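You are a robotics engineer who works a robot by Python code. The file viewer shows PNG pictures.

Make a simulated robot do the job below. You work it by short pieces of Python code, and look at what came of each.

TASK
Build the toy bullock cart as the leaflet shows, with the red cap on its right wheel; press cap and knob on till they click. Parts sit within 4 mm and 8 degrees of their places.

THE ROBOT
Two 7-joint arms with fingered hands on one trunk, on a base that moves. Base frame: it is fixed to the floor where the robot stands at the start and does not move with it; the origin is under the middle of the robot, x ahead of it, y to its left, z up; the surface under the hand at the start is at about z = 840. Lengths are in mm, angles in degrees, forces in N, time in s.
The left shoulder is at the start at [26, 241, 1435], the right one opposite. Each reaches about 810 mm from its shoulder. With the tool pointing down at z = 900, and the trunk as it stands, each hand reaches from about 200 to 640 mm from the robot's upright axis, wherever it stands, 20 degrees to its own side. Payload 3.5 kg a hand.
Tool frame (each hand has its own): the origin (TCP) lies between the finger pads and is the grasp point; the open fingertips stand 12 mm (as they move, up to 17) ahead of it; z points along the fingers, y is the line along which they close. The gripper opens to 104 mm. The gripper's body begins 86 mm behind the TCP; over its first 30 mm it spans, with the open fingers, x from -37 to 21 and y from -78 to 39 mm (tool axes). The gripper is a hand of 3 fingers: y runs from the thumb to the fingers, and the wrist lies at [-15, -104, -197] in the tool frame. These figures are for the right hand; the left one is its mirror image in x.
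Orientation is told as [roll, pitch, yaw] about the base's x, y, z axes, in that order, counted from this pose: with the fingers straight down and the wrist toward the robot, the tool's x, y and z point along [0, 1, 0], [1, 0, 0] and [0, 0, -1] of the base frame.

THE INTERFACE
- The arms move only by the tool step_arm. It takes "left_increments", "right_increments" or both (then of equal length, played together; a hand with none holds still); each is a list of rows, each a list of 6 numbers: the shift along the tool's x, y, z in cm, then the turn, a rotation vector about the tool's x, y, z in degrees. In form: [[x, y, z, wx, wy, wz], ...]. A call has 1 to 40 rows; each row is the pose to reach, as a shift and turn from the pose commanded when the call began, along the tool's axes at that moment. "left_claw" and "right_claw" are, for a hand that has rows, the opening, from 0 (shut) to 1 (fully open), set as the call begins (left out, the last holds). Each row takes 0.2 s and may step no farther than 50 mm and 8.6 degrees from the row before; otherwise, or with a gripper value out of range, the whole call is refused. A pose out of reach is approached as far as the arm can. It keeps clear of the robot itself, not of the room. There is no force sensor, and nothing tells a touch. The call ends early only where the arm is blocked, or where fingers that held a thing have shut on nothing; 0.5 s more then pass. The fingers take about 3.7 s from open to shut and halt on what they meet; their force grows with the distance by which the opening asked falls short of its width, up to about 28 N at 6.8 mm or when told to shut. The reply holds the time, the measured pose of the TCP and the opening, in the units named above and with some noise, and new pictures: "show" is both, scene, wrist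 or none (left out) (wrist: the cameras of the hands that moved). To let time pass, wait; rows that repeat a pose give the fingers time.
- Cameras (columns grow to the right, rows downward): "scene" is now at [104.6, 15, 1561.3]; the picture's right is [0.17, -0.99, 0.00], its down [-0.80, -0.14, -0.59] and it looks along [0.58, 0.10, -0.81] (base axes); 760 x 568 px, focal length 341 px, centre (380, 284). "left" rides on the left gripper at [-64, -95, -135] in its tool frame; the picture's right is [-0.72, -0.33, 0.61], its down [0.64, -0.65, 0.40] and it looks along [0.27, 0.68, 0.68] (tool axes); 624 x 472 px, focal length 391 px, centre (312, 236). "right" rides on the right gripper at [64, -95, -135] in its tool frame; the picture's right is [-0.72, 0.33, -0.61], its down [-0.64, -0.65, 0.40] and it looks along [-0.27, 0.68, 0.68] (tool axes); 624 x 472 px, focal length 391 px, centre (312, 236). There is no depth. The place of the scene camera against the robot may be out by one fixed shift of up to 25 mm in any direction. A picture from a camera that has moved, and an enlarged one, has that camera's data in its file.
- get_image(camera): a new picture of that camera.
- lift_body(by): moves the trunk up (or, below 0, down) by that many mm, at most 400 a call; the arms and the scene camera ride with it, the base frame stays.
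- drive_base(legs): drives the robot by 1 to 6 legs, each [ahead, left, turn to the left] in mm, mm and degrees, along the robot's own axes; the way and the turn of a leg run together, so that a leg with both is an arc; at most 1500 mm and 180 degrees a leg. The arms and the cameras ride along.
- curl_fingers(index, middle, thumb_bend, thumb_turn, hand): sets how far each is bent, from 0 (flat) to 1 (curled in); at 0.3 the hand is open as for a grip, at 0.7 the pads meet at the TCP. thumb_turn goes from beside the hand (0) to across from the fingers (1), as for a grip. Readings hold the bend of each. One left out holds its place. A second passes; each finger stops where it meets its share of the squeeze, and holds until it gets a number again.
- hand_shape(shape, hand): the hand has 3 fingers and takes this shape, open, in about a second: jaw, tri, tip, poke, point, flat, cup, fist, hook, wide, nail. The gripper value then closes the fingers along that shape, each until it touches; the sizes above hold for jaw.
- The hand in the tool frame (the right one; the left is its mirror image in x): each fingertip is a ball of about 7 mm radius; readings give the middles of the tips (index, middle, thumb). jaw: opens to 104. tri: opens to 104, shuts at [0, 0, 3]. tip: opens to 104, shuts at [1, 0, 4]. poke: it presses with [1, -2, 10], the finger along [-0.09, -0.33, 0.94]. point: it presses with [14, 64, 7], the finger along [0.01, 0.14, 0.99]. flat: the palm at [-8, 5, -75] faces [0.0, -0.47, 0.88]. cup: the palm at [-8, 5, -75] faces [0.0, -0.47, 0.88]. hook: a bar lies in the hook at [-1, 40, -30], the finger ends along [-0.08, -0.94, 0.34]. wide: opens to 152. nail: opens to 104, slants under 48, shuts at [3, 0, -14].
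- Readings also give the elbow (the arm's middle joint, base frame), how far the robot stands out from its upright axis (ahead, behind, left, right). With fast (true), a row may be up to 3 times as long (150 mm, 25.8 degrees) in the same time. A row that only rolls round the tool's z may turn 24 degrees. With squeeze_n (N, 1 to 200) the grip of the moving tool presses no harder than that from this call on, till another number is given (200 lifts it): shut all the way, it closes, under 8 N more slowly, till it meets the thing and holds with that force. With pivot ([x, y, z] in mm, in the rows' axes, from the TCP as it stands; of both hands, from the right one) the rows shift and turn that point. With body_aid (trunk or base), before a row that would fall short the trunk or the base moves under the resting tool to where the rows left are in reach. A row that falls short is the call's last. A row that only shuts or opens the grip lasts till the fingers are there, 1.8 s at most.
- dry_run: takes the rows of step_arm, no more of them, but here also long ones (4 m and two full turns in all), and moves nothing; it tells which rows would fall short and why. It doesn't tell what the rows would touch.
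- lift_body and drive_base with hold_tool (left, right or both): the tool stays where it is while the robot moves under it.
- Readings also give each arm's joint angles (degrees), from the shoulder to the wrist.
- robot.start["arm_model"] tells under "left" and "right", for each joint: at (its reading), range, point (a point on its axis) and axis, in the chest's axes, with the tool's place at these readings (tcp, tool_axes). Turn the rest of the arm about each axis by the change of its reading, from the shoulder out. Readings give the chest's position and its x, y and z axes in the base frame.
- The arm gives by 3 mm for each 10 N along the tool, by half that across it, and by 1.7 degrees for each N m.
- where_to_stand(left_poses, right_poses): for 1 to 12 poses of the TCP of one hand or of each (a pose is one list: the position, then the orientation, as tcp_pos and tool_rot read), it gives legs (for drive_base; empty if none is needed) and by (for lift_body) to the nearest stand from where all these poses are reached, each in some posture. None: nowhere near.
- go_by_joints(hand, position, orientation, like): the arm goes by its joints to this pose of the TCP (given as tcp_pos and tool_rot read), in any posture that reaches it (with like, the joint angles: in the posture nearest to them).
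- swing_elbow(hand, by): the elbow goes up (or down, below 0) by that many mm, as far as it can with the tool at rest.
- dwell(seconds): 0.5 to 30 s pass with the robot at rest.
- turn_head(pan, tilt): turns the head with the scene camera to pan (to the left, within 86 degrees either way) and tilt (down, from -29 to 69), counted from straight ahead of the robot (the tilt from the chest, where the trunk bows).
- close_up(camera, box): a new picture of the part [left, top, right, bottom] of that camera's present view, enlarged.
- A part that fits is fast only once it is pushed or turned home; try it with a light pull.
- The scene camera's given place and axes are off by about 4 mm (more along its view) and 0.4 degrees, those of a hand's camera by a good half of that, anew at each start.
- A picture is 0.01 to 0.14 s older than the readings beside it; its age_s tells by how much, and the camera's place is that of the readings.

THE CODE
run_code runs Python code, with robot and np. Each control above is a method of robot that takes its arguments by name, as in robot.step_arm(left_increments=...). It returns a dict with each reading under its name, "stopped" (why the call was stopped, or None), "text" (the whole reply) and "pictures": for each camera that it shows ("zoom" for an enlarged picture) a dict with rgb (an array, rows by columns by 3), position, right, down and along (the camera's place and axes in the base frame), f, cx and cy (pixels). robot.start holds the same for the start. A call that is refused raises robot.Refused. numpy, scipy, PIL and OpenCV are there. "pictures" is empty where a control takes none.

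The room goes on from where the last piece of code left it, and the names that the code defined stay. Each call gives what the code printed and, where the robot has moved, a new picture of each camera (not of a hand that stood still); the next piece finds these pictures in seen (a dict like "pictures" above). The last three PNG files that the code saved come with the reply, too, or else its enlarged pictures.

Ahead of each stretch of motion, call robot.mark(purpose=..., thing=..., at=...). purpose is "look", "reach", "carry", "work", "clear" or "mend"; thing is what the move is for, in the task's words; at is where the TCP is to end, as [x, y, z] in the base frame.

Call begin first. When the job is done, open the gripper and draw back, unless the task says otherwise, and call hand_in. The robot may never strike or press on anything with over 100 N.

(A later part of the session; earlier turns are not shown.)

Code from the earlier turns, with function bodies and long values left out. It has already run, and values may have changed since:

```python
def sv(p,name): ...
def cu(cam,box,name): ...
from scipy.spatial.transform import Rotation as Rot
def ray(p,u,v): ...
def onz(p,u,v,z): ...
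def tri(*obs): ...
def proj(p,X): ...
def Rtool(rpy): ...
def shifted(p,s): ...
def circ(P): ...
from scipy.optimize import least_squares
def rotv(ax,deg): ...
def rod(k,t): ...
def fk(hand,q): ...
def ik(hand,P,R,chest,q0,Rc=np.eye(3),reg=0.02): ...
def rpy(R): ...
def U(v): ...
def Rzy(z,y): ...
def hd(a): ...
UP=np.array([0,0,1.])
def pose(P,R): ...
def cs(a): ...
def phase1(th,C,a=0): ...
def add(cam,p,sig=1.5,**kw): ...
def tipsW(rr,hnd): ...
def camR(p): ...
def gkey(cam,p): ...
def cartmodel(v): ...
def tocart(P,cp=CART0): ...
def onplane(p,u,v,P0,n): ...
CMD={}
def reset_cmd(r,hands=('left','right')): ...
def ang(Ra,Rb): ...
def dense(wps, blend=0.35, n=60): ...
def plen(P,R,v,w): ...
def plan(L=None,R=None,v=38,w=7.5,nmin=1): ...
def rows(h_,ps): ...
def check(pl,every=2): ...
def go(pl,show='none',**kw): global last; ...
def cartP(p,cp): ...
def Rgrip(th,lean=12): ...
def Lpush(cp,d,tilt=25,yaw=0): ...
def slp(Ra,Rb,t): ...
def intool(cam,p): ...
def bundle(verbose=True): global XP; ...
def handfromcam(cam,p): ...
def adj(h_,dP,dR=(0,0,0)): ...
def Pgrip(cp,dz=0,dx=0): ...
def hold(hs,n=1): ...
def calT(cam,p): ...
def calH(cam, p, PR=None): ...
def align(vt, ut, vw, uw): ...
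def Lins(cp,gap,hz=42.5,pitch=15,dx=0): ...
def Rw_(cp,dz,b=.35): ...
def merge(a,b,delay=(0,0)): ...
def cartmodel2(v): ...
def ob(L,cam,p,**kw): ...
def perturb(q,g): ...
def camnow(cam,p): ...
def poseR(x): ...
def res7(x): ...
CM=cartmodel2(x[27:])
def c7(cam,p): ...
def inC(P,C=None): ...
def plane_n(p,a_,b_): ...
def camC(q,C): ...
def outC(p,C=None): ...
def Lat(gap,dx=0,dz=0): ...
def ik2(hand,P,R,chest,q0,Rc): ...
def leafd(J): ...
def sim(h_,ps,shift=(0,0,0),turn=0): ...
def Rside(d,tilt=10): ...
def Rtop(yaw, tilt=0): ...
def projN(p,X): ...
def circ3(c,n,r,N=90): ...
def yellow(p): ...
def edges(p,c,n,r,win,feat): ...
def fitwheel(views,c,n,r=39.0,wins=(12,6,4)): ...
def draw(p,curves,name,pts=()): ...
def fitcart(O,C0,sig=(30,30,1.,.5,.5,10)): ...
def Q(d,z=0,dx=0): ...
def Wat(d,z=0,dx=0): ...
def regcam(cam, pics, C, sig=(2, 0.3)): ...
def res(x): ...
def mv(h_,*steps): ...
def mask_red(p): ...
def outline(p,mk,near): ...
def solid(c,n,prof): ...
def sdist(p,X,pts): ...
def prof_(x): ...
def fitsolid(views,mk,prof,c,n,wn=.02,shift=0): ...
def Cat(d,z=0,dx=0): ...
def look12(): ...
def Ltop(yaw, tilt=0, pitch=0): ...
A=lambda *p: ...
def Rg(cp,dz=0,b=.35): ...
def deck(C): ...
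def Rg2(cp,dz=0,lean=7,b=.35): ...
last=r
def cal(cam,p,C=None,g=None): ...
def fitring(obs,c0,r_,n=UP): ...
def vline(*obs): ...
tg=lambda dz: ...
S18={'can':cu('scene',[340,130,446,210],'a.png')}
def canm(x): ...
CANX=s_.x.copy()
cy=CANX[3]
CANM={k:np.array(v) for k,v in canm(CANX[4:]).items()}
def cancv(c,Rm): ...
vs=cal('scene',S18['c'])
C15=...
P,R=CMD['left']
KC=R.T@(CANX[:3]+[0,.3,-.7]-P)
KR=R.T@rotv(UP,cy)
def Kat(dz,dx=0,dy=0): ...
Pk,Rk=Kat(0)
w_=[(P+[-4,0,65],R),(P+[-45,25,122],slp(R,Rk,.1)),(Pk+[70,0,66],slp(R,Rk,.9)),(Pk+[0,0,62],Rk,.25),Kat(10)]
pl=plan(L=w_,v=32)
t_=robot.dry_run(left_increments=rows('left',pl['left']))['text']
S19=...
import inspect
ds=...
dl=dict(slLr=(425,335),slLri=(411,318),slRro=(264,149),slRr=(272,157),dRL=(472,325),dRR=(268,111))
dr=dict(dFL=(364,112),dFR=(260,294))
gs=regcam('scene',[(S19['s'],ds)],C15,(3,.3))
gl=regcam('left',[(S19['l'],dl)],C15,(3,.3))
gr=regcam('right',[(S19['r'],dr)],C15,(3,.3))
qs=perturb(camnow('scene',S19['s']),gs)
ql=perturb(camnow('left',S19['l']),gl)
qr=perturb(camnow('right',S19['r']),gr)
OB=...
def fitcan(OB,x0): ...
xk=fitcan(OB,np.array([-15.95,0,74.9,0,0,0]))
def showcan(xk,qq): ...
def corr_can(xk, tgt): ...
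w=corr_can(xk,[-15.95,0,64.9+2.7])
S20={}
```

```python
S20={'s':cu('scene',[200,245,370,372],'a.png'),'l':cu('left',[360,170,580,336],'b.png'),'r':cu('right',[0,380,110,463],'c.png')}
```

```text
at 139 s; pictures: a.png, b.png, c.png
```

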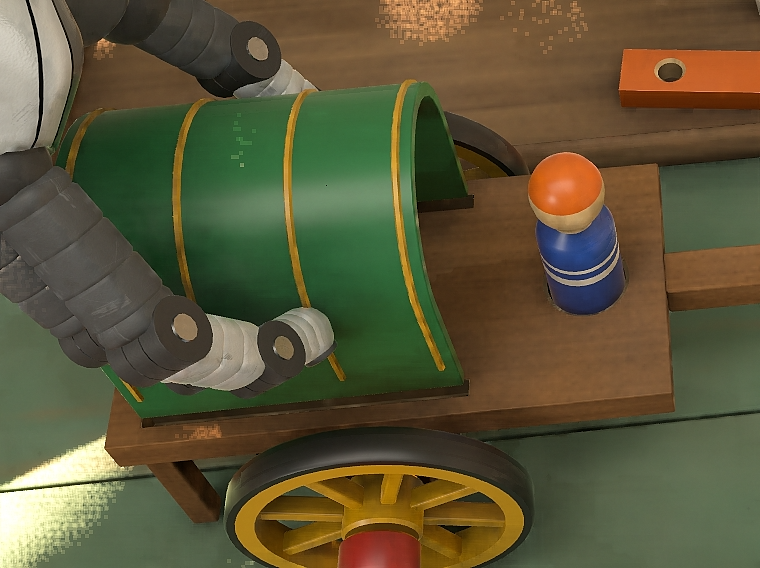

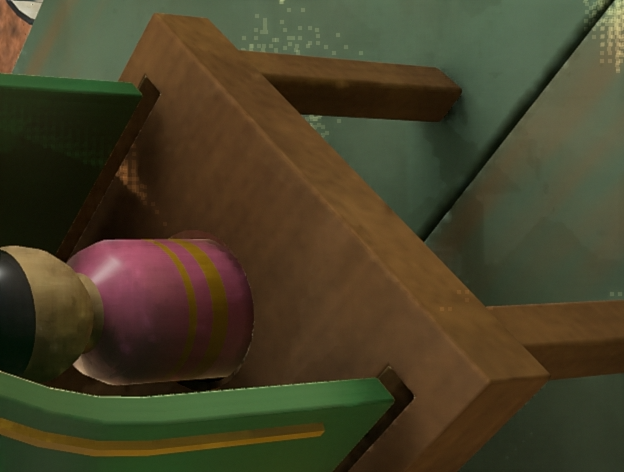

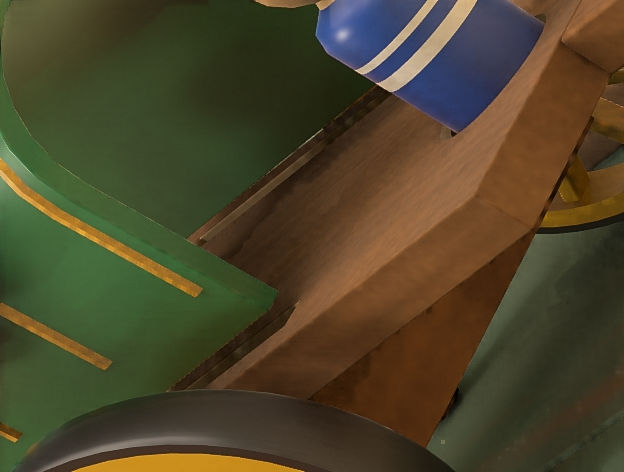

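```python
ds=dict(slRro=(141,427),slRf=(469,380),slRfo=(469,395),slLf=(473,194),slLfi=(473,208),dRR=(104,447),dFR=(673,393),dFL=(658,163))
dl=dict(slLr=(414,396),slLri=(389,364),slRro=(146,74),slRr=(160,92),dRL=(488,380),dRR=(157,13))
dr=dict(slRf=(299,298),slRfo=(287,322),dFR=(478,194))
gs=regcam('scene',[(S20['s'],ds)],C15,(3,.3));gl=regcam('left',[(S20['l'],dl)],C15,(3,.3));gr=regcam('right',[(S20['r'],dr)],C15,(3,.3))
qs=perturb(camnow('scene',S20['s']),gs);ql=perturb(camnow('left',S20['l']),gl);qr=perturb(camnow('right',S20['r']),gr)
OB=[(qs,dict(nRo=(142,418),fRo=(464,384),fLi=(467,195))),(ql,dict(nLo=(395,400),nLi=(377,377),nRo=(134,83),nRi=(141,95))),(qr,dict(fRo=(267,310),fRi=(278,292)))]
xk=fitcan(OB,np.array([-15.95,0,67.6,0,0,0]))
```

```text
reg scene [0.07, -0.15, -0.12, -0.02, -0.02, -0.06] res [-0.8, -0.0, 0.6, -1.0, 0.2, 0.4, 0.7, -0.3, 0.3, -0.4, 0.2, 0.7, -0.6, -0.2, -0.6, 0.8]
reg left [4.33, 0.15, -1.53, -0.23, -0.07, -0.43] res [1.1, -1.4, -0.3, -0.7, -0.3, 0.3, 1.1, 0.5, 0.0, 1.5, -3.6, -0.0]
reg right [0.52, -1.25, 2.25, 0.01, -0.07, -0.1] res [2.1, -0.1, -1.4, 1.5, -0.2, -1.4]
canopy in cart [-16.04, 0.6, 68.14, 0.02, -0.7, 0.11] res [-0.9, 0.6, -1.1, 1.3, 0.2, 1.9, 0.5, 0.6, -1.4, -0.6, -0.9, -0.9, 3.6, 1.1, -0.4, -0.4, 0.7, -1.9]
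at 139 s; pictures: none, as the robot has not moved
```

```python
w1=corr_can(xk,[-15.95,0.05,64.9+1.5]);w2=corr_can(xk,[-15.95,0.05,64.9-6.0])
pl=plan(L=[w1,w2],v=2.5)
print(len(pl['left']))
go(pl)
S21={'s':cu('scene',[200,245,370,372],'a.png'),'l':cu('left',[360,170,580,336],'b.png'),'r':cu('right',[0,380,110,463],'c.png')}
```

```text
6
!! left joints allow a turn about the tool's z of: [80.0, -130.0]
left cmd [485.  184.4 941.5] err [ 0.3 -1.7 -1.6] [-0.3 -0.1  0.3] gap 64.5 tips [[-6.0, 38.6, 3.6], [10.8, 36.9, 4.3], [0.6, -40.7, 3.0]] q [  52.   52.  -39.  111.  116. -100. -120.] elb [439.6, 491.3, 1039.2]
right cmd [ 295.4 -196.8  940. ] err [ 0.8 -0.8  0.8] [0. 0. 0.] gap 95.8 
t 140.7 chest [130.1, 98.5, 1172.6]
at 141 s; pictures: scene, left, a.png, b.png, c.png
```

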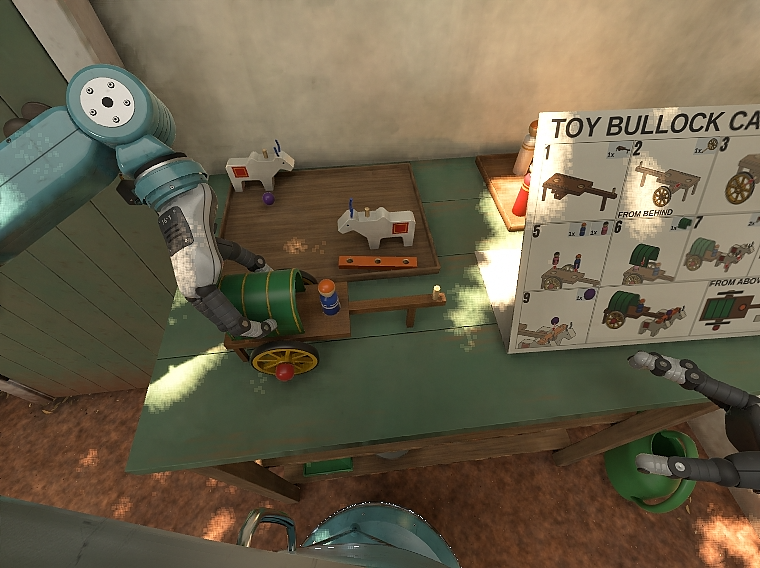

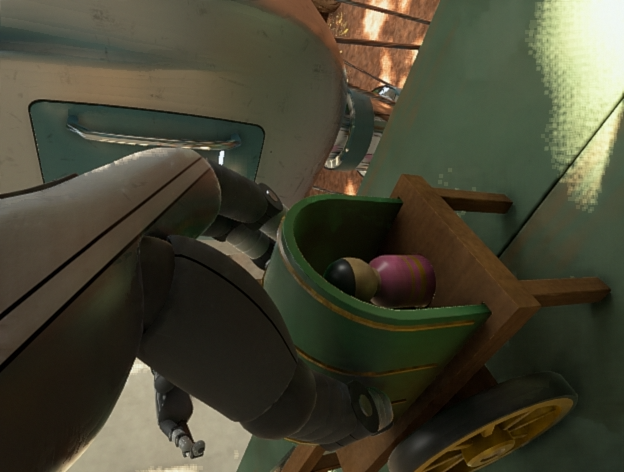

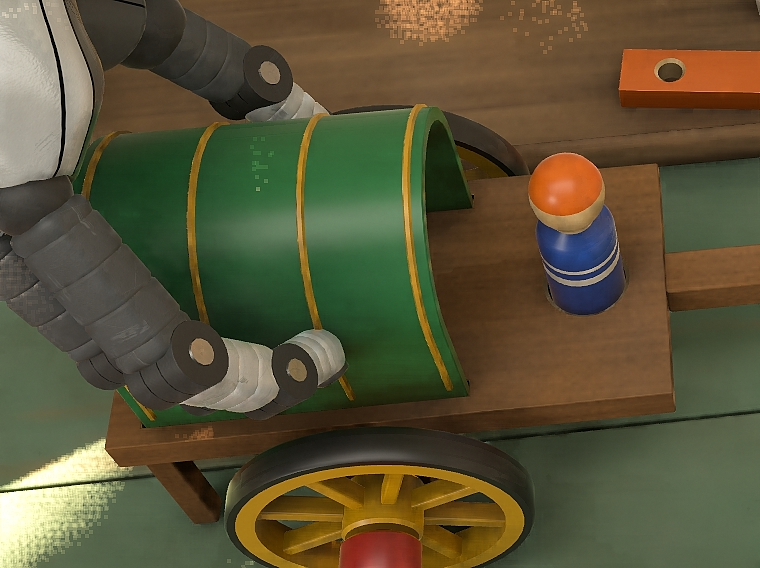

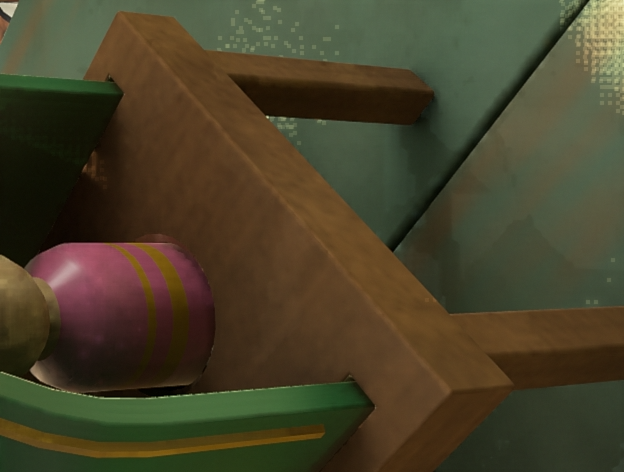

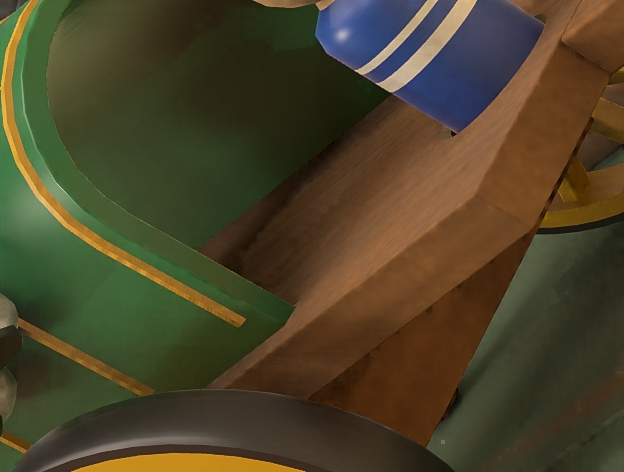

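```python
go(mv('left',[0,0,-1.2],[0,0,-2.3]))
S22={'s':cu('scene',[200,245,370,372],'a.png')}
B1=cu('scene',[205,125,332,220],'b.png');B2=cu('scene',[320,185,447,280],'c.png')
```

```text
!! left joints allow a turn about the tool's z of: [80.0, -130.0]
left cmd [485.  184.4 939.2] err [-0.5 -1.6 -1.8] [-0.3 -0.1  0.3] gap 64.5 tips [[-6.0, 38.6, 3.6], [10.8, 36.9, 4.3], [0.6, -40.7, 3.0]] q [  52.   52.  -39.  111.  116. -100. -120.] elb [441.9, 488.5, 1035.6]
right cmd [ 295.4 -196.8  940. ] err [ 0.7 -0.8  0.9] [0. 0. 0.] gap 95.8 
t 141.2 chest [130.0, 98.5, 1172.6]
at 141 s; pictures: scene, a.png, b.png, c.png
```

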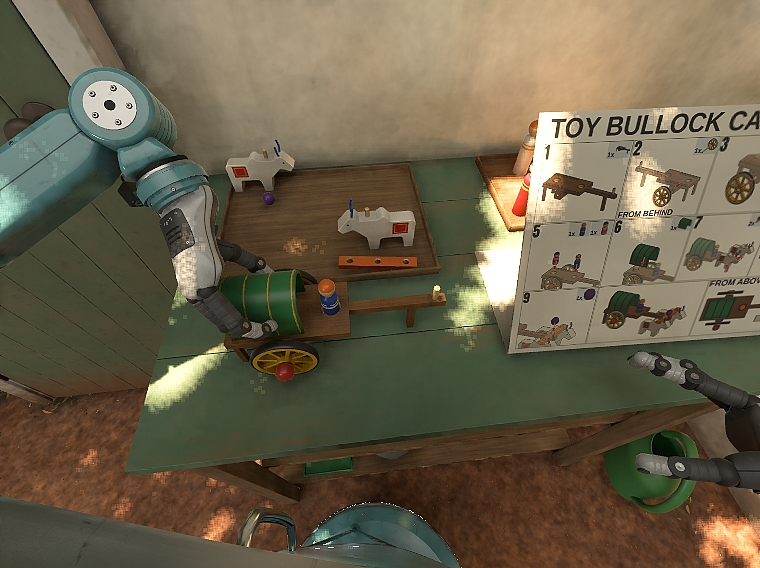

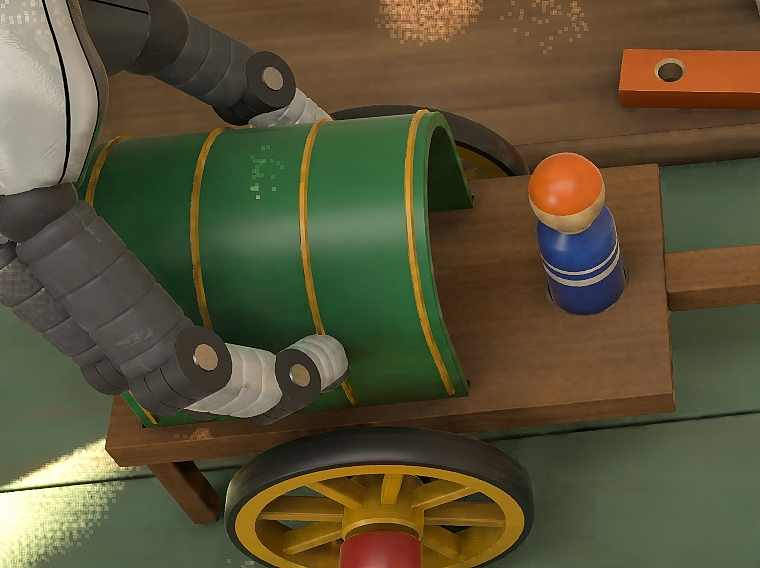

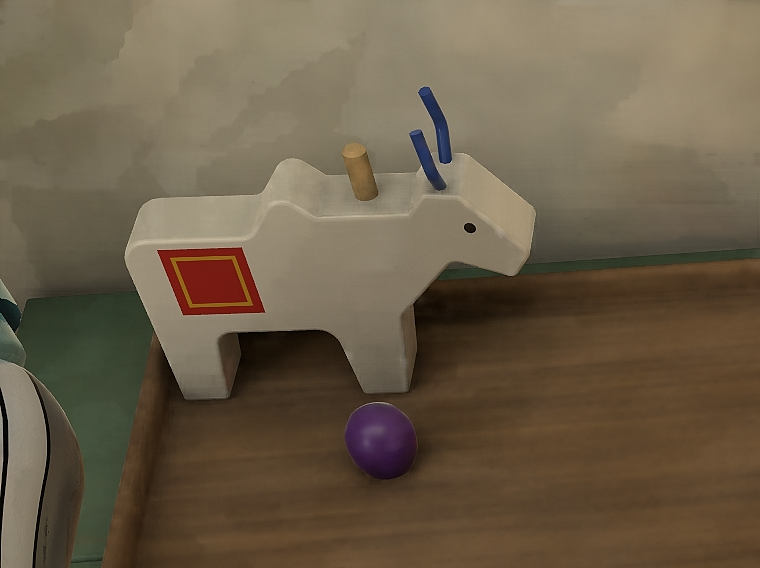

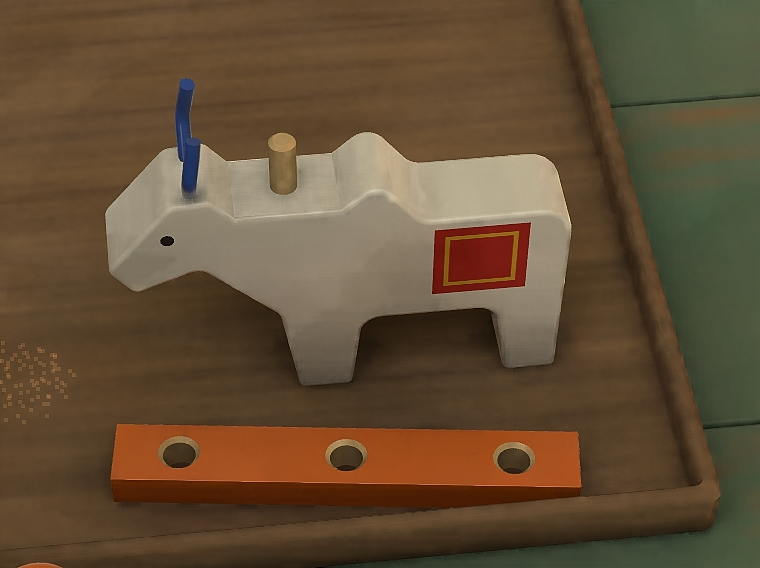

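```python
gS=gs.copy()
q1=perturb(cal('scene',B1),gS);q2=perturb(cal('scene',B2),gS)
o1=dict(bTR_r=(158,249),bTF_r=(243,247),bBF_r=(266,313),bBR_r=(184,315),eye_r=(470,228),fRR_r=(184,400),fRF_r=(229,398),fFR_r=(364,393),fFF_r=(410,391),peg=(354,150),horn_r=(415,133),horn_l=(424,91))
o2=dict(bTF_l=(436,230),bTR_l=(531,223),bBR_l=(526,286),bBF_l=(432,294),eye_l=(167,241),fFF_l=(301,386),fFR_l=(352,382),fRF_l=(504,368),fRR_l=(554,364),peg=(282,141),horn_l=(192,143),horn_r=(187,85))
def bmodel(s):
    t,xr,xf,zt,zb,ex,ez,f1,f2,f3,f4,pz,hx,hy,hz=s;M={'peg':np.array([0,0,pz])}
    for sd,sg in (('l',1),('r',-1)):
        for n,(x,z) in dict(bTR=(xr,zt),bTF=(xf,zt),bBF=(xf,zb),bBR=(xr,zb),eye=(ex,ez),fRR=(f1,0),fRF=(f2,0),fFR=(f3,0),fFF=(f4,0)).items(): M[n+'_'+sd]=np.array([x,sg*t,z])
        M['horn_'+sd]=np.array([hx,sg*hy,hz])
    return M
s0=np.array([12,-65,-40,60,35,30,60,-78,-64,-18,-3,82,22,12,94.])
def res(v):
    M=bmodel(v[6:]);out=[]
    for q,o,p in ((q1,o1,v[:3]),(q2,o2,v[3:6])):
        R=rotv(UP,p[2])
        for n,uv in o.items(): out.append((proj(q,R@M[n]+[p[0],p[1],845.5])-uv)/1.5)
    return np.r_[np.concatenate(out),(v[6:]-s0)/10]
sol=least_squares(res,np.r_[827,202,-90,642.5,36.5,90,s0],loss='soft_l1')
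print(np.round(sol.x,1).tolist(),np.round(sol.fun[:-15]*1.5,1).tolist())
BM=bmodel(sol.x[6:]);PB1=np.r_[sol.x[:2],845.5,0,0,sol.x[2]];PB2=np.r_[sol.x[3:5],845.5,0,0,sol.x[5]]
# profile of bullock 2 on its near face
Rb=poseR(PB2)
for n,uv in dict(rump=(570,228),back=(500,217),humpR=(420,220),humpT=(378,192),neckR=(342,211),neckF=(236,217),headT=(190,205),nose=(108,268),chin=(136,291),throat=(203,271),chest=(281,315),belly=(430,311),rearmid=(562,300)).items():
    o,d=q2['position'],ray(q2,*uv) if len(inspect.signature(ray).parameters)==3 else ray(q2,uv)
    if isinstance(d,tuple): d=d[1]
    p0=outC([0,sol.x[6],0],PB2);nn=Rb[:,1];P=o+d*np.dot(p0-o,nn)/np.dot(d,nn);print(n,inC(P,PB2))
L7=cu('scene',[660,205,760,280],'a.png');L8=cu('scene',[585,272,760,345],'b.png');sv(robot.get_image(camera='right')['pictures']['right'],'c.png')
```

```text
[829.9, 202.4, -95.5, 644.9, 37.7, 88.0, 10.7, -65.4, -39.4, 56.9, 32.9, 31.8, 61.0, -76.2, -61.5, -17.1, -2.1, 82.2, 22.9, 11.1, 93.9] [-0.5, 0.7, -0.7, -0.0, 0.1, -0.7, -0.2, 0.1, 0.5, 0.1, 0.3, -0.4, 0.2, -0.0, 0.1, 0.3, -0.6, 0.7, -0.6, -0.7, 0.5, -0.3, 0.7, 0.1, -0.9, 0.3, 0.2, -0.6, -0.9, 0.4, 0.3, 0.2, 0.4, -0.2, -0.5, -0.1, 0.1, -0.6, 0.2, 0.2, 0.3, -0.1, -0.4, 0.9, 1.1, -0.0, 0.0, -0.2]
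rump [-76.3  10.7  53.7]
back [-56.8  10.7  59.8]
humpR [-35.3  10.7  61.1]
humpT [-23.9  10.7  72.2]
neckR [-14.5  10.7  66.5]
neckF [13.4 10.7 67.4]
headT [25.  10.7 72.9]
nose [48.1 10.7 52.9]
chin [41.5 10.7 43.5]
throat [23.1 10.7 48.9]
chest [ 2.7 10.7 29.7]
belly [-39.   10.7  26.3]
rearmid [-76.4  10.7  26.2]
at 141 s; pictures: a.png, b.png, c.png
```

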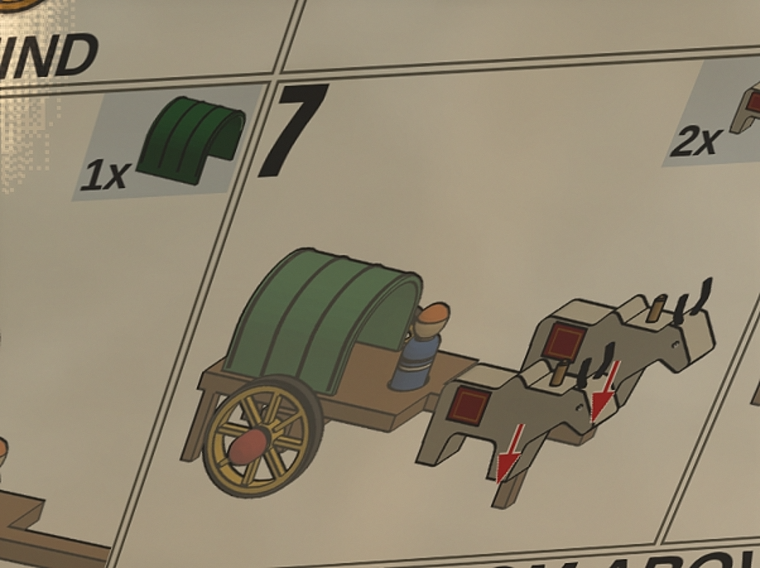

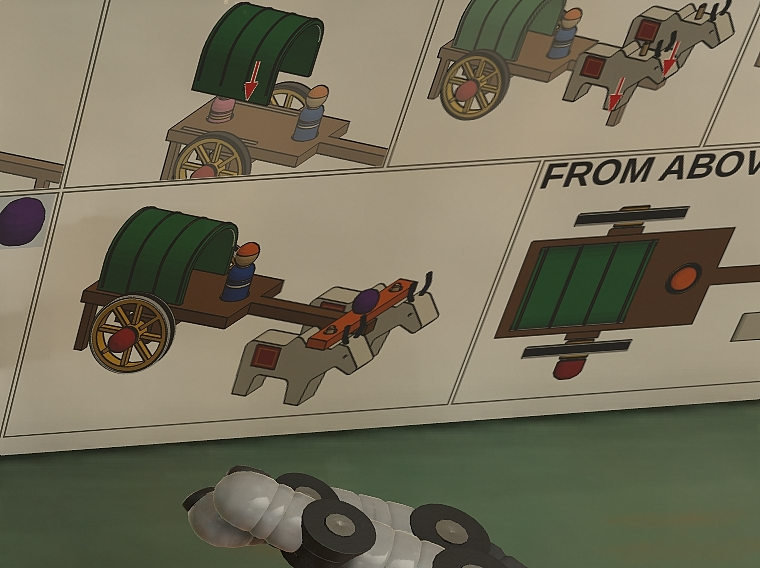

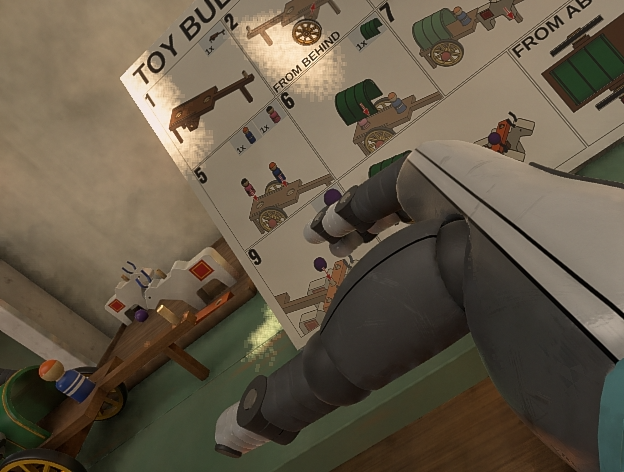

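```python
print(q1['position'])
P0,R0=CMD['left']
def Bgrasp(PB,yawoff,x=-24.,z=53.5,tilt=0):
    R=Ltop(PB[5]+yawoff,tilt,0);return (outC([x,0,z],PB)-R@np.array([2.3,0,3.7]),R)
G1=Bgrasp(PB1,90);print(G1)
wps=[(P0+[0,0,30],R0),(P0+[3,2,58],Ltop(-176,30,0)),(np.array([560,195,1015.]),Ltop(-125,18,0)),(np.array([680,210,1005.]),Ltop(-65,6,0)),(G1[0]+[-25,0,65],Ltop(-12,0,0)),(G1[0]+[0,0,38],G1[1])]
pl=plan(L=wps);print(len(pl['left']));check(pl);sim('left',wps)
```

```text
[ 240.3   80.2 1284.3]
(array([832. , 224. , 902.7]), array([[ 0.1,  1. ,  0. ],
       [ 1. , -0.1,  0. ],
       [ 0. ,  0. , -1. ]]))
27
left 27 rows
   1 [487.6 185.9 989.8] q [  58   54  -37  113  121 -100 -110] 0.0 elb [ 447.  493. 1060.] wr [ 588.  277. 1168.]
   3 [ 505.8  188.5 1001.4] q [ 59  57 -36 114 120 -95 -99] 0.0 elb [ 443.  505. 1071.] wr [ 587.  292. 1182.]
   5 [ 525.7  190.9 1006.5] q [ 59  59 -36 114 116 -89 -87] 0.0 elb [ 439.  514. 1080.] wr [ 586.  303. 1191.]
   7 [ 546.3  193.4 1011. ] q [ 61  61 -36 115 112 -85 -75] 0.0 elb [ 438.  519. 1087.] wr [ 584.  308. 1199.]
   9 [ 570.1  196.3 1012.7] q [ 62  61 -37 114 107 -81 -62] 0.0 elb [ 438.  521. 1092.] wr [ 587.  312. 1204.]
   11 [ 596.8  199.6 1011.9] q [ 64  61 -38 112 101 -78 -50] 0.0 elb [ 440.  520. 1095.] wr [ 595.  314. 1204.]
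   13 [ 625.3  203.2 1009.6] q [ 65  60 -40 109  94 -76 -37] 0.0 elb [ 444.  515. 1095.] wr [ 605.  314. 1203.]
   15 [ 654.1  206.7 1006.8] q [ 67  59 -41 106  86 -75 -24] 0.0 elb [ 450.  508. 1096.] wr [ 617.  310. 1202.]
   17 [ 684.6  210.4 1001.8] q [ 68  56 -43 102  78 -75 -11] 0.0 elb [ 458.  497. 1094.] wr [ 632.  304. 1198.]
   19 [717.5 214.1 993.9] q [ 70  53 -44  97  69 -75   1] 0.0 elb [ 467.  484. 1091.] wr [ 648.  295. 1191.]
   21 [752.  218.  983.9] q [ 71  50 -46  91  60 -75  13] 0.0 elb [ 476.  466. 1087.] wr [ 668.  284. 1180.]
   23 [786.8 221.7 973. ] q [ 73  45 -47  83  51 -76  24] 0.0 elb [ 488.  442. 1085.] wr [ 692.  270. 1170.]
   25 [822.4 224.  951.1] q [ 74  39 -49  72  43 -75  33] 0.0 elb [ 499.  411. 1083.] wr [ 721.  253. 1148.]
   26 [832.  224.  940.7] q [ 75  37 -50  68  42 -73  34] 0.0 elb [ 502.  402. 1081.] wr [ 729.  249. 1138.]
every row is in reach
left fingertips at the last pose, as now bent (base frame): [[868.0, 214.0, 936.0], [869.0, 231.0, 936.0], [790.0, 227.0, 937.0]]
   [485. 184. 969.] q [  83   62  -75  111  130  -87 -127] 0.0 elb [ 456.  512. 1132.] wr [ 594.  269. 1146.] leaf 403 table 256
   [488. 186. 997.] q [  90   65  -78  114  133  -83 -120] 0.0 elb [ 449.  522. 1152.] wr [ 586.  279. 1176.] leaf 408 table 313
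   [ 560.  195. 1015.] q [ 96  70 -79 115 119 -67 -72] 0.0 elb [ 432.  541. 1168.] wr [ 582.  307. 1207.] leaf 424 table 339
   [ 680.  210. 1005.] q [100  64 -85 102  92 -58 -11] 0.0 elb [ 454.  517. 1175.] wr [ 631.  302. 1203.] leaf 441 table 360
   [807. 224. 968.] q [ 98  48 -89  78  66 -60  42] 0.0 elb [ 499.  447. 1166.] wr [ 708.  260. 1165.] leaf 440 table 326
   [832. 224. 941.] q [ 96  43 -91  68  63 -59  46] 0.0 elb [ 509.  421. 1155.] wr [ 729.  249. 1138.] leaf 433 table 299
at 141 s; pictures: scene
```

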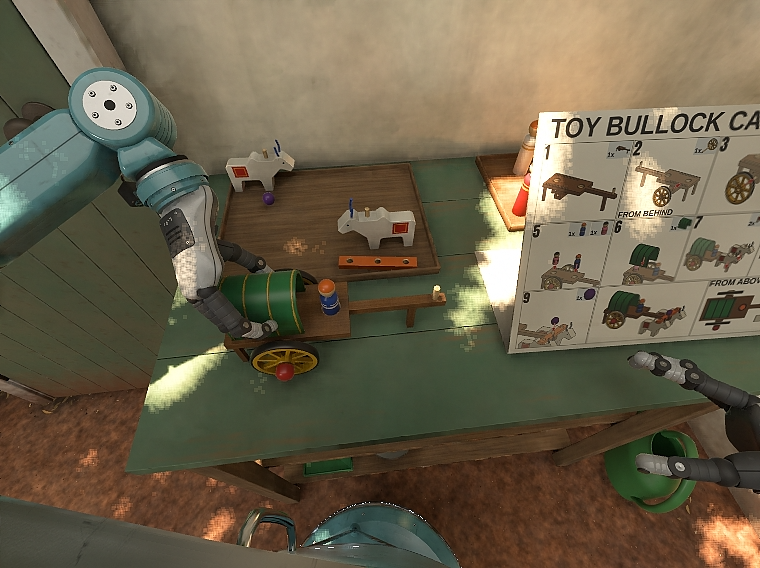

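```python
robot.mark(purpose='clear',thing='canopy',at=[float(v) for v in pl['left'][1][0]])
go(hold(['left']),left_claw=0.75)
pl=plan(L=[(P0+[0,0,34],R0),(P0+[3,2,60],Ltop(-178,31,0))]+wps[2:])
go({'left':pl['left'][:3]})
robot.mark(purpose='reach',thing='bullock',at=[float(v) for v in G1[0]])
go({'left':pl['left'][3:]},left_claw=0.40)
T1={'l':robot.get_image(camera='left')['pictures']['left'],'s':cu('scene',[205,125,332,220],'a.png'),'c':cu('scene',[200,245,460,400],'b.png')}
```

```text
!! left joints allow a turn about the tool's z of: [80.0, -130.0]
left cmd [485.  184.4 939.2] err [-0.6 -1.5 -2. ] [-0.3 -0.1  0.3] gap 78.8 tips [[-6.8, 45.3, 4.0], [10.7, 46.2, 4.3], [0.1, -46.7, 2.8]] q [  52.   52.  -40.  111.  116. -100. -120.] elb [441.9, 488.5, 1035.6]
right cmd [ 295.4 -196.8  940. ] err [ 0.7 -0.8  0.8] [0. 0. 0.] gap 95.8 
t 142.4 chest [130.1, 98.5, 1172.6]
!! left joints allow a turn about the tool's z of: [100.0, -110.0]
left cmd [496.8 187.3 999.7] err [-1.9 -1.8 -2. ] [-0.  -0.1  0.1] gap 78.9 tips [[-5.9, 46.0, 4.2], [10.7, 46.2, 4.3], [0.1, -46.7, 2.8]] q [  59.   55.  -37.  113.  121.  -97. -106.] elb [446.0, 498.8, 1066.6]
right cmd [ 295.4 -196.8  940. ] err [ 0.7 -0.6  0.8] [0. 0. 0.] gap 95.8 
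t 143.4 chest [130.0, 98.6, 1172.5]
!! left joints allow a turn about the tool's z of: [60.0, -70.0]
left cmd [832.  224.  940.7] err [-0.1 -2.1  0.2] [-0.3 -0.1  0.1] gap 42.0 tips [[-5.6, 27.6, 4.4], [11.5, 28.2, 3.8], [-0.4, -28.6, 2.8]] q [ 75.  37. -50.  69.  42. -73.  34.] elb [502.4, 404.6, 1077.5]
right cmd [ 295.4 -196.8  940. ] err [ 0.6 -0.6  0.9] [0. 0. 0.] gap 95.8 
t 148.7 chest [130.1, 98.5, 1171.9]
at 149 s; pictures: scene, left, a.png, b.png
```

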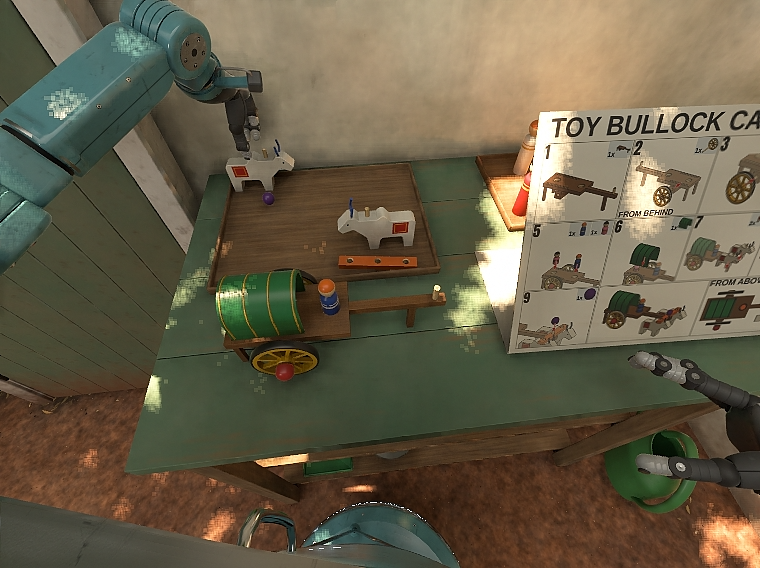

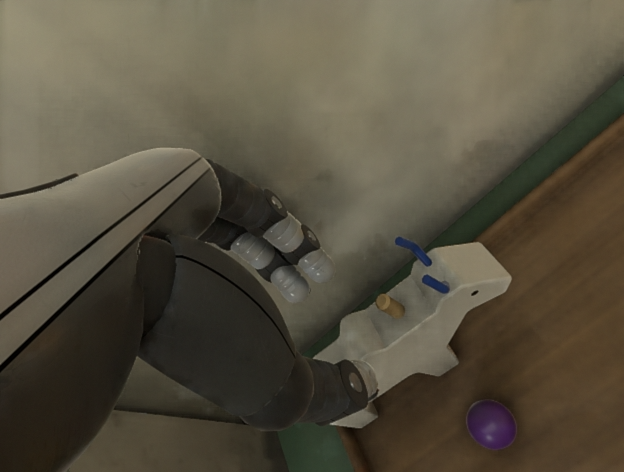

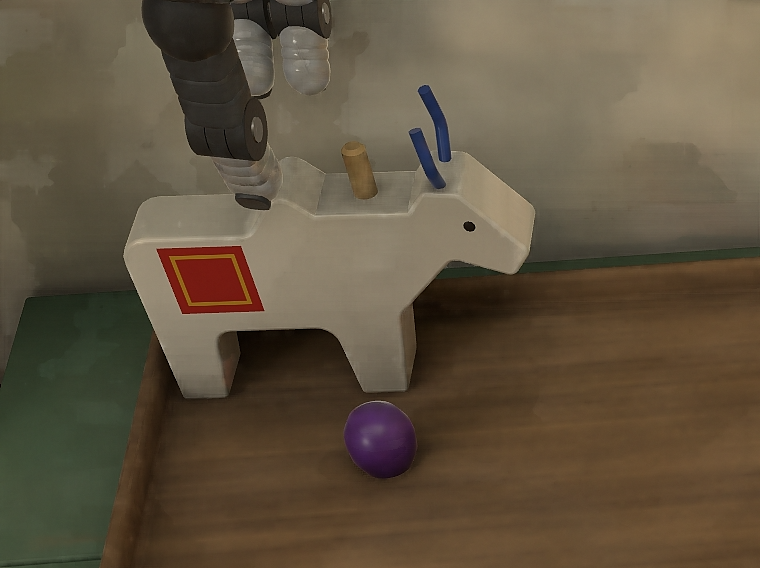

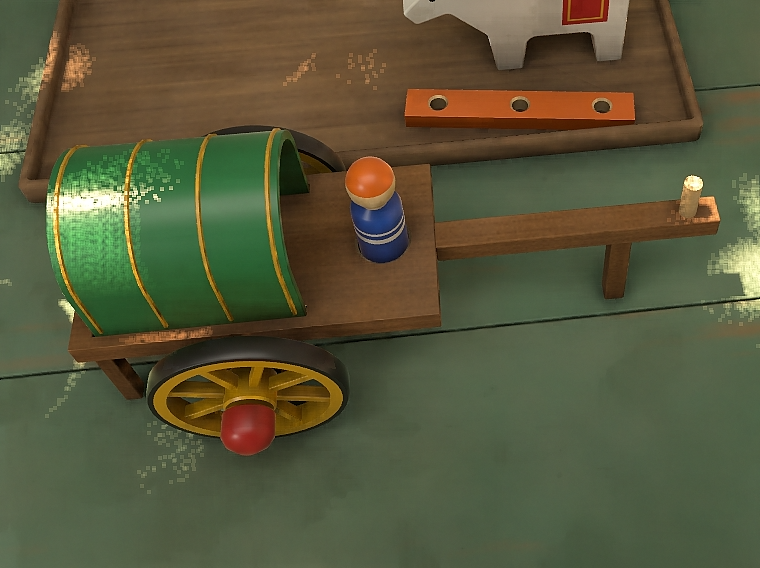

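```python
T1['z']=cu('left',[260,220,560,447],'a.png')
ql=calH('left',T1['z'])
draw(ql,[],'b.png',[outC(v,PB1) for n,v in BM.items() if not n.endswith('_l') or n=='horn_l']+[np.array([781,209,856.])]+[CMD['left'][0]+CMD['left'][1]@np.array(t) for t in last['left_fingertips']])
T1['PR']=CMD['left']
T1['c2']=cu('scene',[200,245,370,372],'c.png')
```

```text
at 149 s; pictures: a.png, b.png, c.png
```

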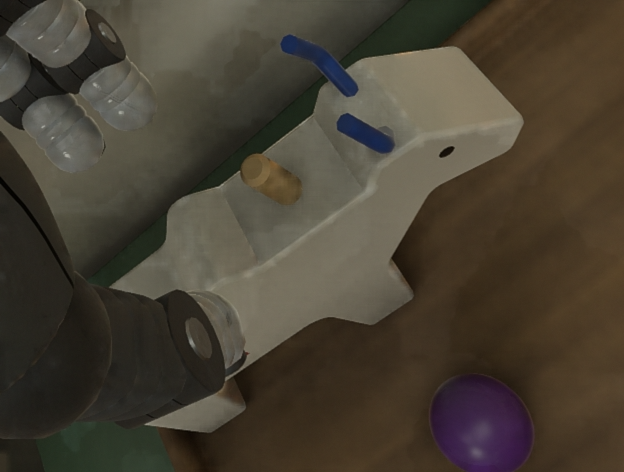

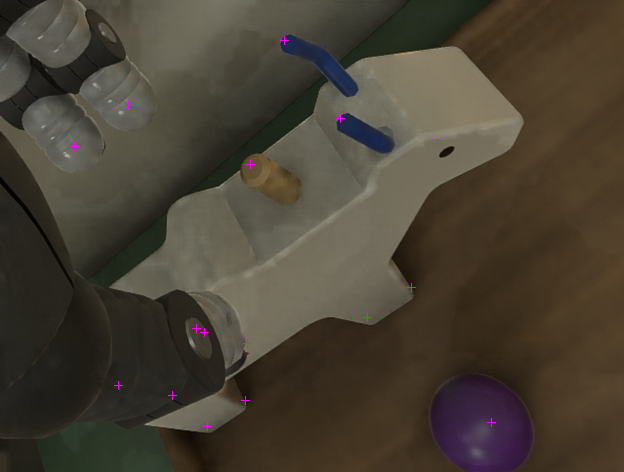

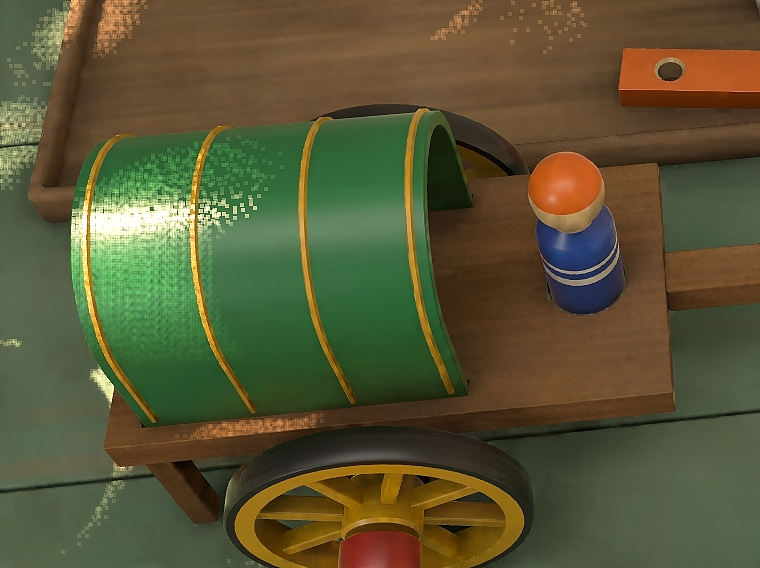

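```python
o3=dict(peg=(254,168),horn_r=(343,122),horn_l=(287,43),eye_r=(447,151),fFF_r=(413,296),fFR_r=(372,326),fRF_r=(246,408),fRR_r=(211,432))
def fitobj(M,O,x0,sig=(5,5,5,.5,.5,3),tag=''):
    x0=np.array(x0,float)
    def res(x): return np.r_[np.concatenate([(proj(q,outC(M[n],x))-uv)/1.5 for q,d in O for n,uv in d.items()]),(x-x0)/np.array(sig)]
    s=least_squares(res,x0,loss='soft_l1');print(tag,np.round(s.x,2).tolist(),'res',np.round(s.fun[:-6]*1.5,1).tolist());return s.x
PB1h=fitobj(BM,[(ql,o3)],PB1,sig=(3,3,1.5,.3,.3,2))
G1=Bgrasp(np.r_[PB1h[:3],0,0,PB1h[5]],90);print(G1[0])
if np.linalg.norm(PB1h[:3]-PB1[:3])<4:
    go(plan(L=[(G1[0]+[0,0,22],G1[1]),G1],v=20))
    go(hold(['left']),left_claw=0,squeeze_n=10)
    T2={'z':cu('left',[220,170,520,397],'a.png'),'s':cu('scene',[205,125,332,220],'b.png'),'PR':CMD['left']}
```

```text
[827.05, 202.48, 846.44, -0.69, 0.05, -95.87] res [-0.7, 1.0, 1.1, 0.9, 1.0, 0.2, -3.5, -1.7, 2.9, -0.5, -0.9, -0.8, 1.1, -0.6, -2.2, 0.8]
[829.3 224.1 903.6]
!! left joints allow a turn about the tool's z of: [60.0, -70.0]
left cmd [829.3 224.1 903.6] err [-1.7 -1.5  0.2] [-0.2 -0.2  0.4] gap 42.0 tips [[-5.6, 27.6, 4.4], [11.5, 28.2, 3.8], [-0.4, -28.6, 2.8]] q [ 71.  38. -52.  69.  41. -69.  37.] elb [496.1, 407.1, 1069.7]
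right cmd [ 295.4 -196.8  940. ] err [ 0.7 -0.8  0.8] [0. 0. 0.] gap 95.8 
t 150.0 chest [129.6, 98.6, 1172.0]
!! left joints allow a turn about the tool's z of: [60.0, -70.0]
left cmd [829.3 224.1 903.6] err [-1.7 -1.3 -0.3] [-0.2 -0.1  0.4] gap 20.8 tips [[-5.8, 16.3, 4.6], [11.1, 15.9, 3.6], [-0.9, -19.3, 1.8]] q [ 71.  38. -52.  69.  41. -69.  37.] elb [494.0, 405.9, 1066.2]
right cmd [ 295.4 -196.8  940. ] err [ 0.8 -0.8  0.8] [0. 0. 0.] gap 95.8 
t 151.7 chest [129.7, 98.6, 1172.0]
at 152 s; pictures: scene, left, a.png, b.png
```

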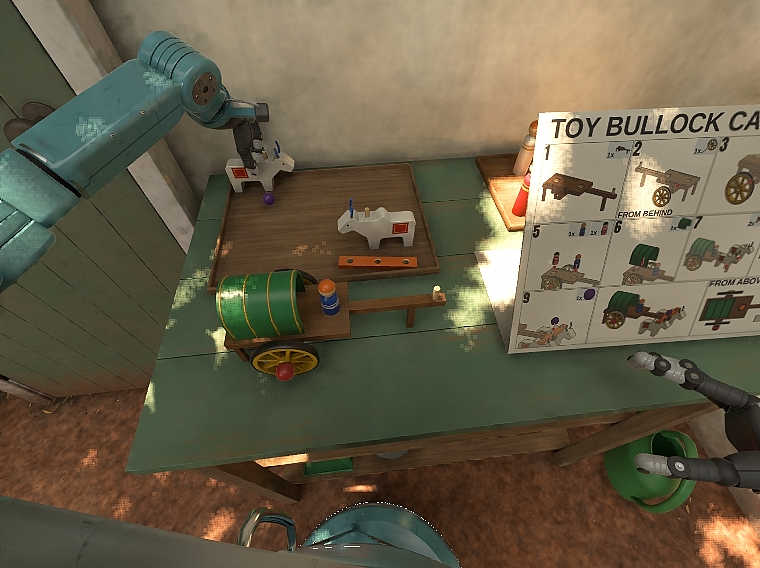

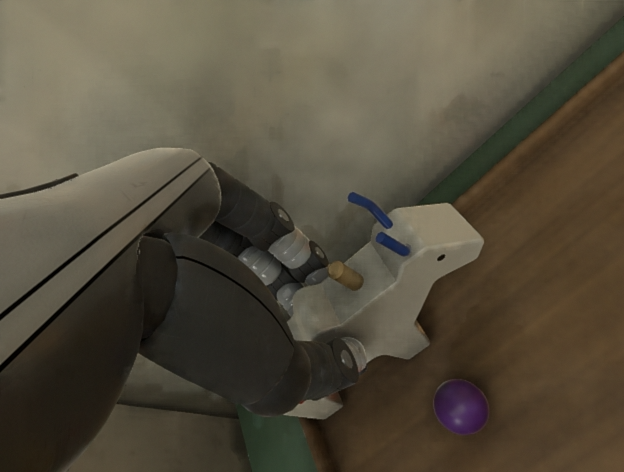

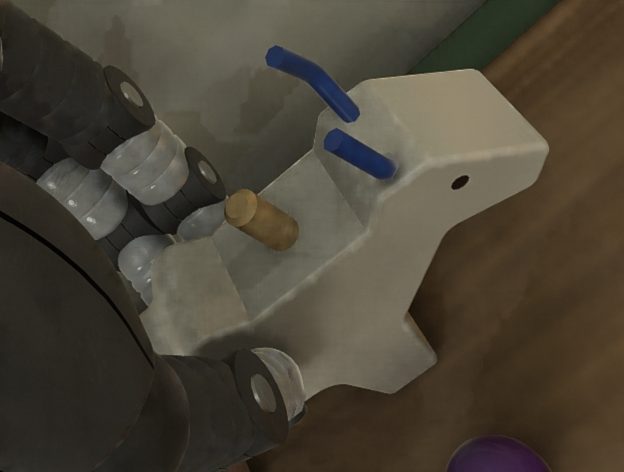

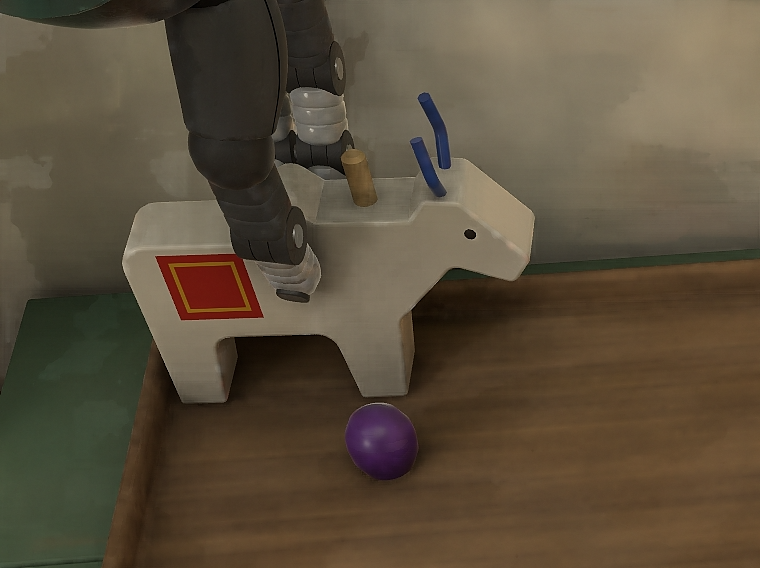

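```python
qt=calT('left',T2['z'])
print('index DIP',onplane(qt,207,172,[-14,0,0],np.array([1,0,0.])),'index PIP',onplane(qt,130,94,[-15,0,0],np.array([1,0,0.])),'thumb IP',onplane(qt,263,391,[-10.5,0,0],np.array([1,0,0.])))
print('thumb disk edge',onplane(qt,283,440,[-10.5,0,0],np.array([1,0,0.])),onplane(qt,243,350,[-10.5,0,0],np.array([1,0,0.])))
print('index disk edge',onplane(qt,190,147,[-14,0,0],np.array([1,0,0.])))
ql=calH('left',T2['z'])
o4=dict(peg=(240,207),horn_r=(332,140),horn_l=(273,56),eye_r=(460,182),fFF_r=(437,360),fFR_r=(391,394))
PBh=fitobj(BM,[(ql,o4)],PB1h,sig=(3,3,1.0,2,1,2))
o5=dict(bTR_r=(156,256),bTF_r=(242,254),bBF_r=(263,318),bBR_r=(180,320),eye_r=(470,234),fRR_r=(181,404),fRF_r=(226,402),fFR_r=(362,398),fFF_r=(408,396),peg=(353,156),horn_r=(416,141),horn_l=(424,97))
PBs=fitobj(BM,[(perturb(cal('scene',T2['s']),gS),o5)],PB1,sig=(5,5,.4,3,1,3))
```

```text
index DIP [-14.   25.5  -8.4] index PIP [-15.   36.6 -30.3] thumb IP [-10.5 -30.5 -20.4]
thumb disk edge [-10.5 -39.5 -21. ] [-10.5 -22.6 -21. ]
index disk edge [-14.   32.3 -10.9]
 [826.96, 201.94, 846.41, 0.81, 0.56, -95.77] res [-1.9, -0.2, 0.6, 0.9, 1.4, -0.2, -2.2, -0.9, 2.3, -0.0, -0.4, 0.3]
 [828.44, 203.23, 845.49, 1.01, 0.54, -94.73] res [-0.7, -0.0, -1.2, -0.7, 1.1, -0.2, 1.2, 0.5, 0.4, 0.6, -0.1, -0.0, 0.2, 0.4, 0.0, -0.4, -0.5, -0.0, -0.3, -0.1, 0.1, -0.5, 0.0, 0.5]
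at 152 s; pictures: none, as the robot has not moved
```

```python
def inhand(PB):
    P,R=CMD['left'];return R.T@(PB[:3]-P),R.T@poseR(PB)
HB,HR=inhand(PBh);print(HB)
ZT=839.2
def Bat(y,dz,x=200.):
    Rr=rotv(UP,C15[5])@HR.T;c=outC([x,y,0],C15);c[2]=ZT+dz;return (c-Rr@HB,Rr)
E=Bat(46,8);P0,R0=CMD['left']
wps=[(P0+[0,0,30],R0),(np.array([785,190,1005.]),R0),(np.array([700,120,1025.]),slp(R0,E[1],.4)),(np.array([595,35,1020.]),slp(R0,E[1],.8)),(E[0]+[8,0,70],E[1]),(E[0]+[0,0,22],E[1]),E]
pl=plan(L=wps);check(pl,3)
robot.mark(purpose='carry',thing='bullock',at=[float(v) for v in Bat(46,0)[0]])
go(pl)
T3={'l':cu('left',[220,170,620,472],'a.png'),'s':cu('scene',[345,235,495,347],'b.png'),'r':cu('right',[100,250,260,371],'c.png'),'PR':CMD['left']}
```

```text
[-22.2  -0.   57.2]
left 15 rows
   2 [797.  199.2 985.2] q [ 78  39 -51  80  43 -83  41] 0.0 elb [ 503.  409. 1094.] wr [ 695.  225. 1182.]
   5 [ 715.3  132.7 1020.8] q [ 79  34 -52  97  42 -99  56] 0.0 elb [ 510.  387. 1097.] wr [ 613.  157. 1218.]
   8 [ 627.4   61.2 1021.5] q [  79   24  -56  108   39 -113   72] 0.0 elb [ 515.  331. 1088.] wr [ 526.   84. 1220.]
   11 [546.4  -3.1 980.4] q [  84   15  -73  111   43 -114   95] 0.0 elb [ 515.  278. 1102.] wr [ 446.   18. 1179.]
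   14 [528.9 -10.9 904.2] q [  77   14  -81  111   35 -109  100] 0.0 elb [ 503.  277. 1062.] wr [ 428.   11. 1103.]
every row is in reach
left fingertips at the last pose, as now bent (base frame): [[544.0, -19.0, 899.0], [545.0, -2.0, 899.0], [510.0, -12.0, 901.0]]
!! left joints allow a turn about the tool's z of: [250.0, -80.0]
left cmd [528.9 -10.9 904.2] err [-1.1 -2.7 -0.4] [-0.2 -0.2 -0. ] gap 20.3 tips [[-6.3, 15.6, 4.0], [11.1, 15.9, 3.6], [-0.9, -19.3, 1.8]] q [ 93.  14. -97. 110.  48. -98. 112.] elb [519.1, 272.9, 1131.8]
right cmd [ 295.4 -196.8  940. ] err [ 0.8 -0.8  0.9] [0. 0. 0.] gap 95.8 
t 155.1 chest [129.5, 98.4, 1172.3]
at 155 s; pictures: scene, left, a.png, b.png, c.png
```

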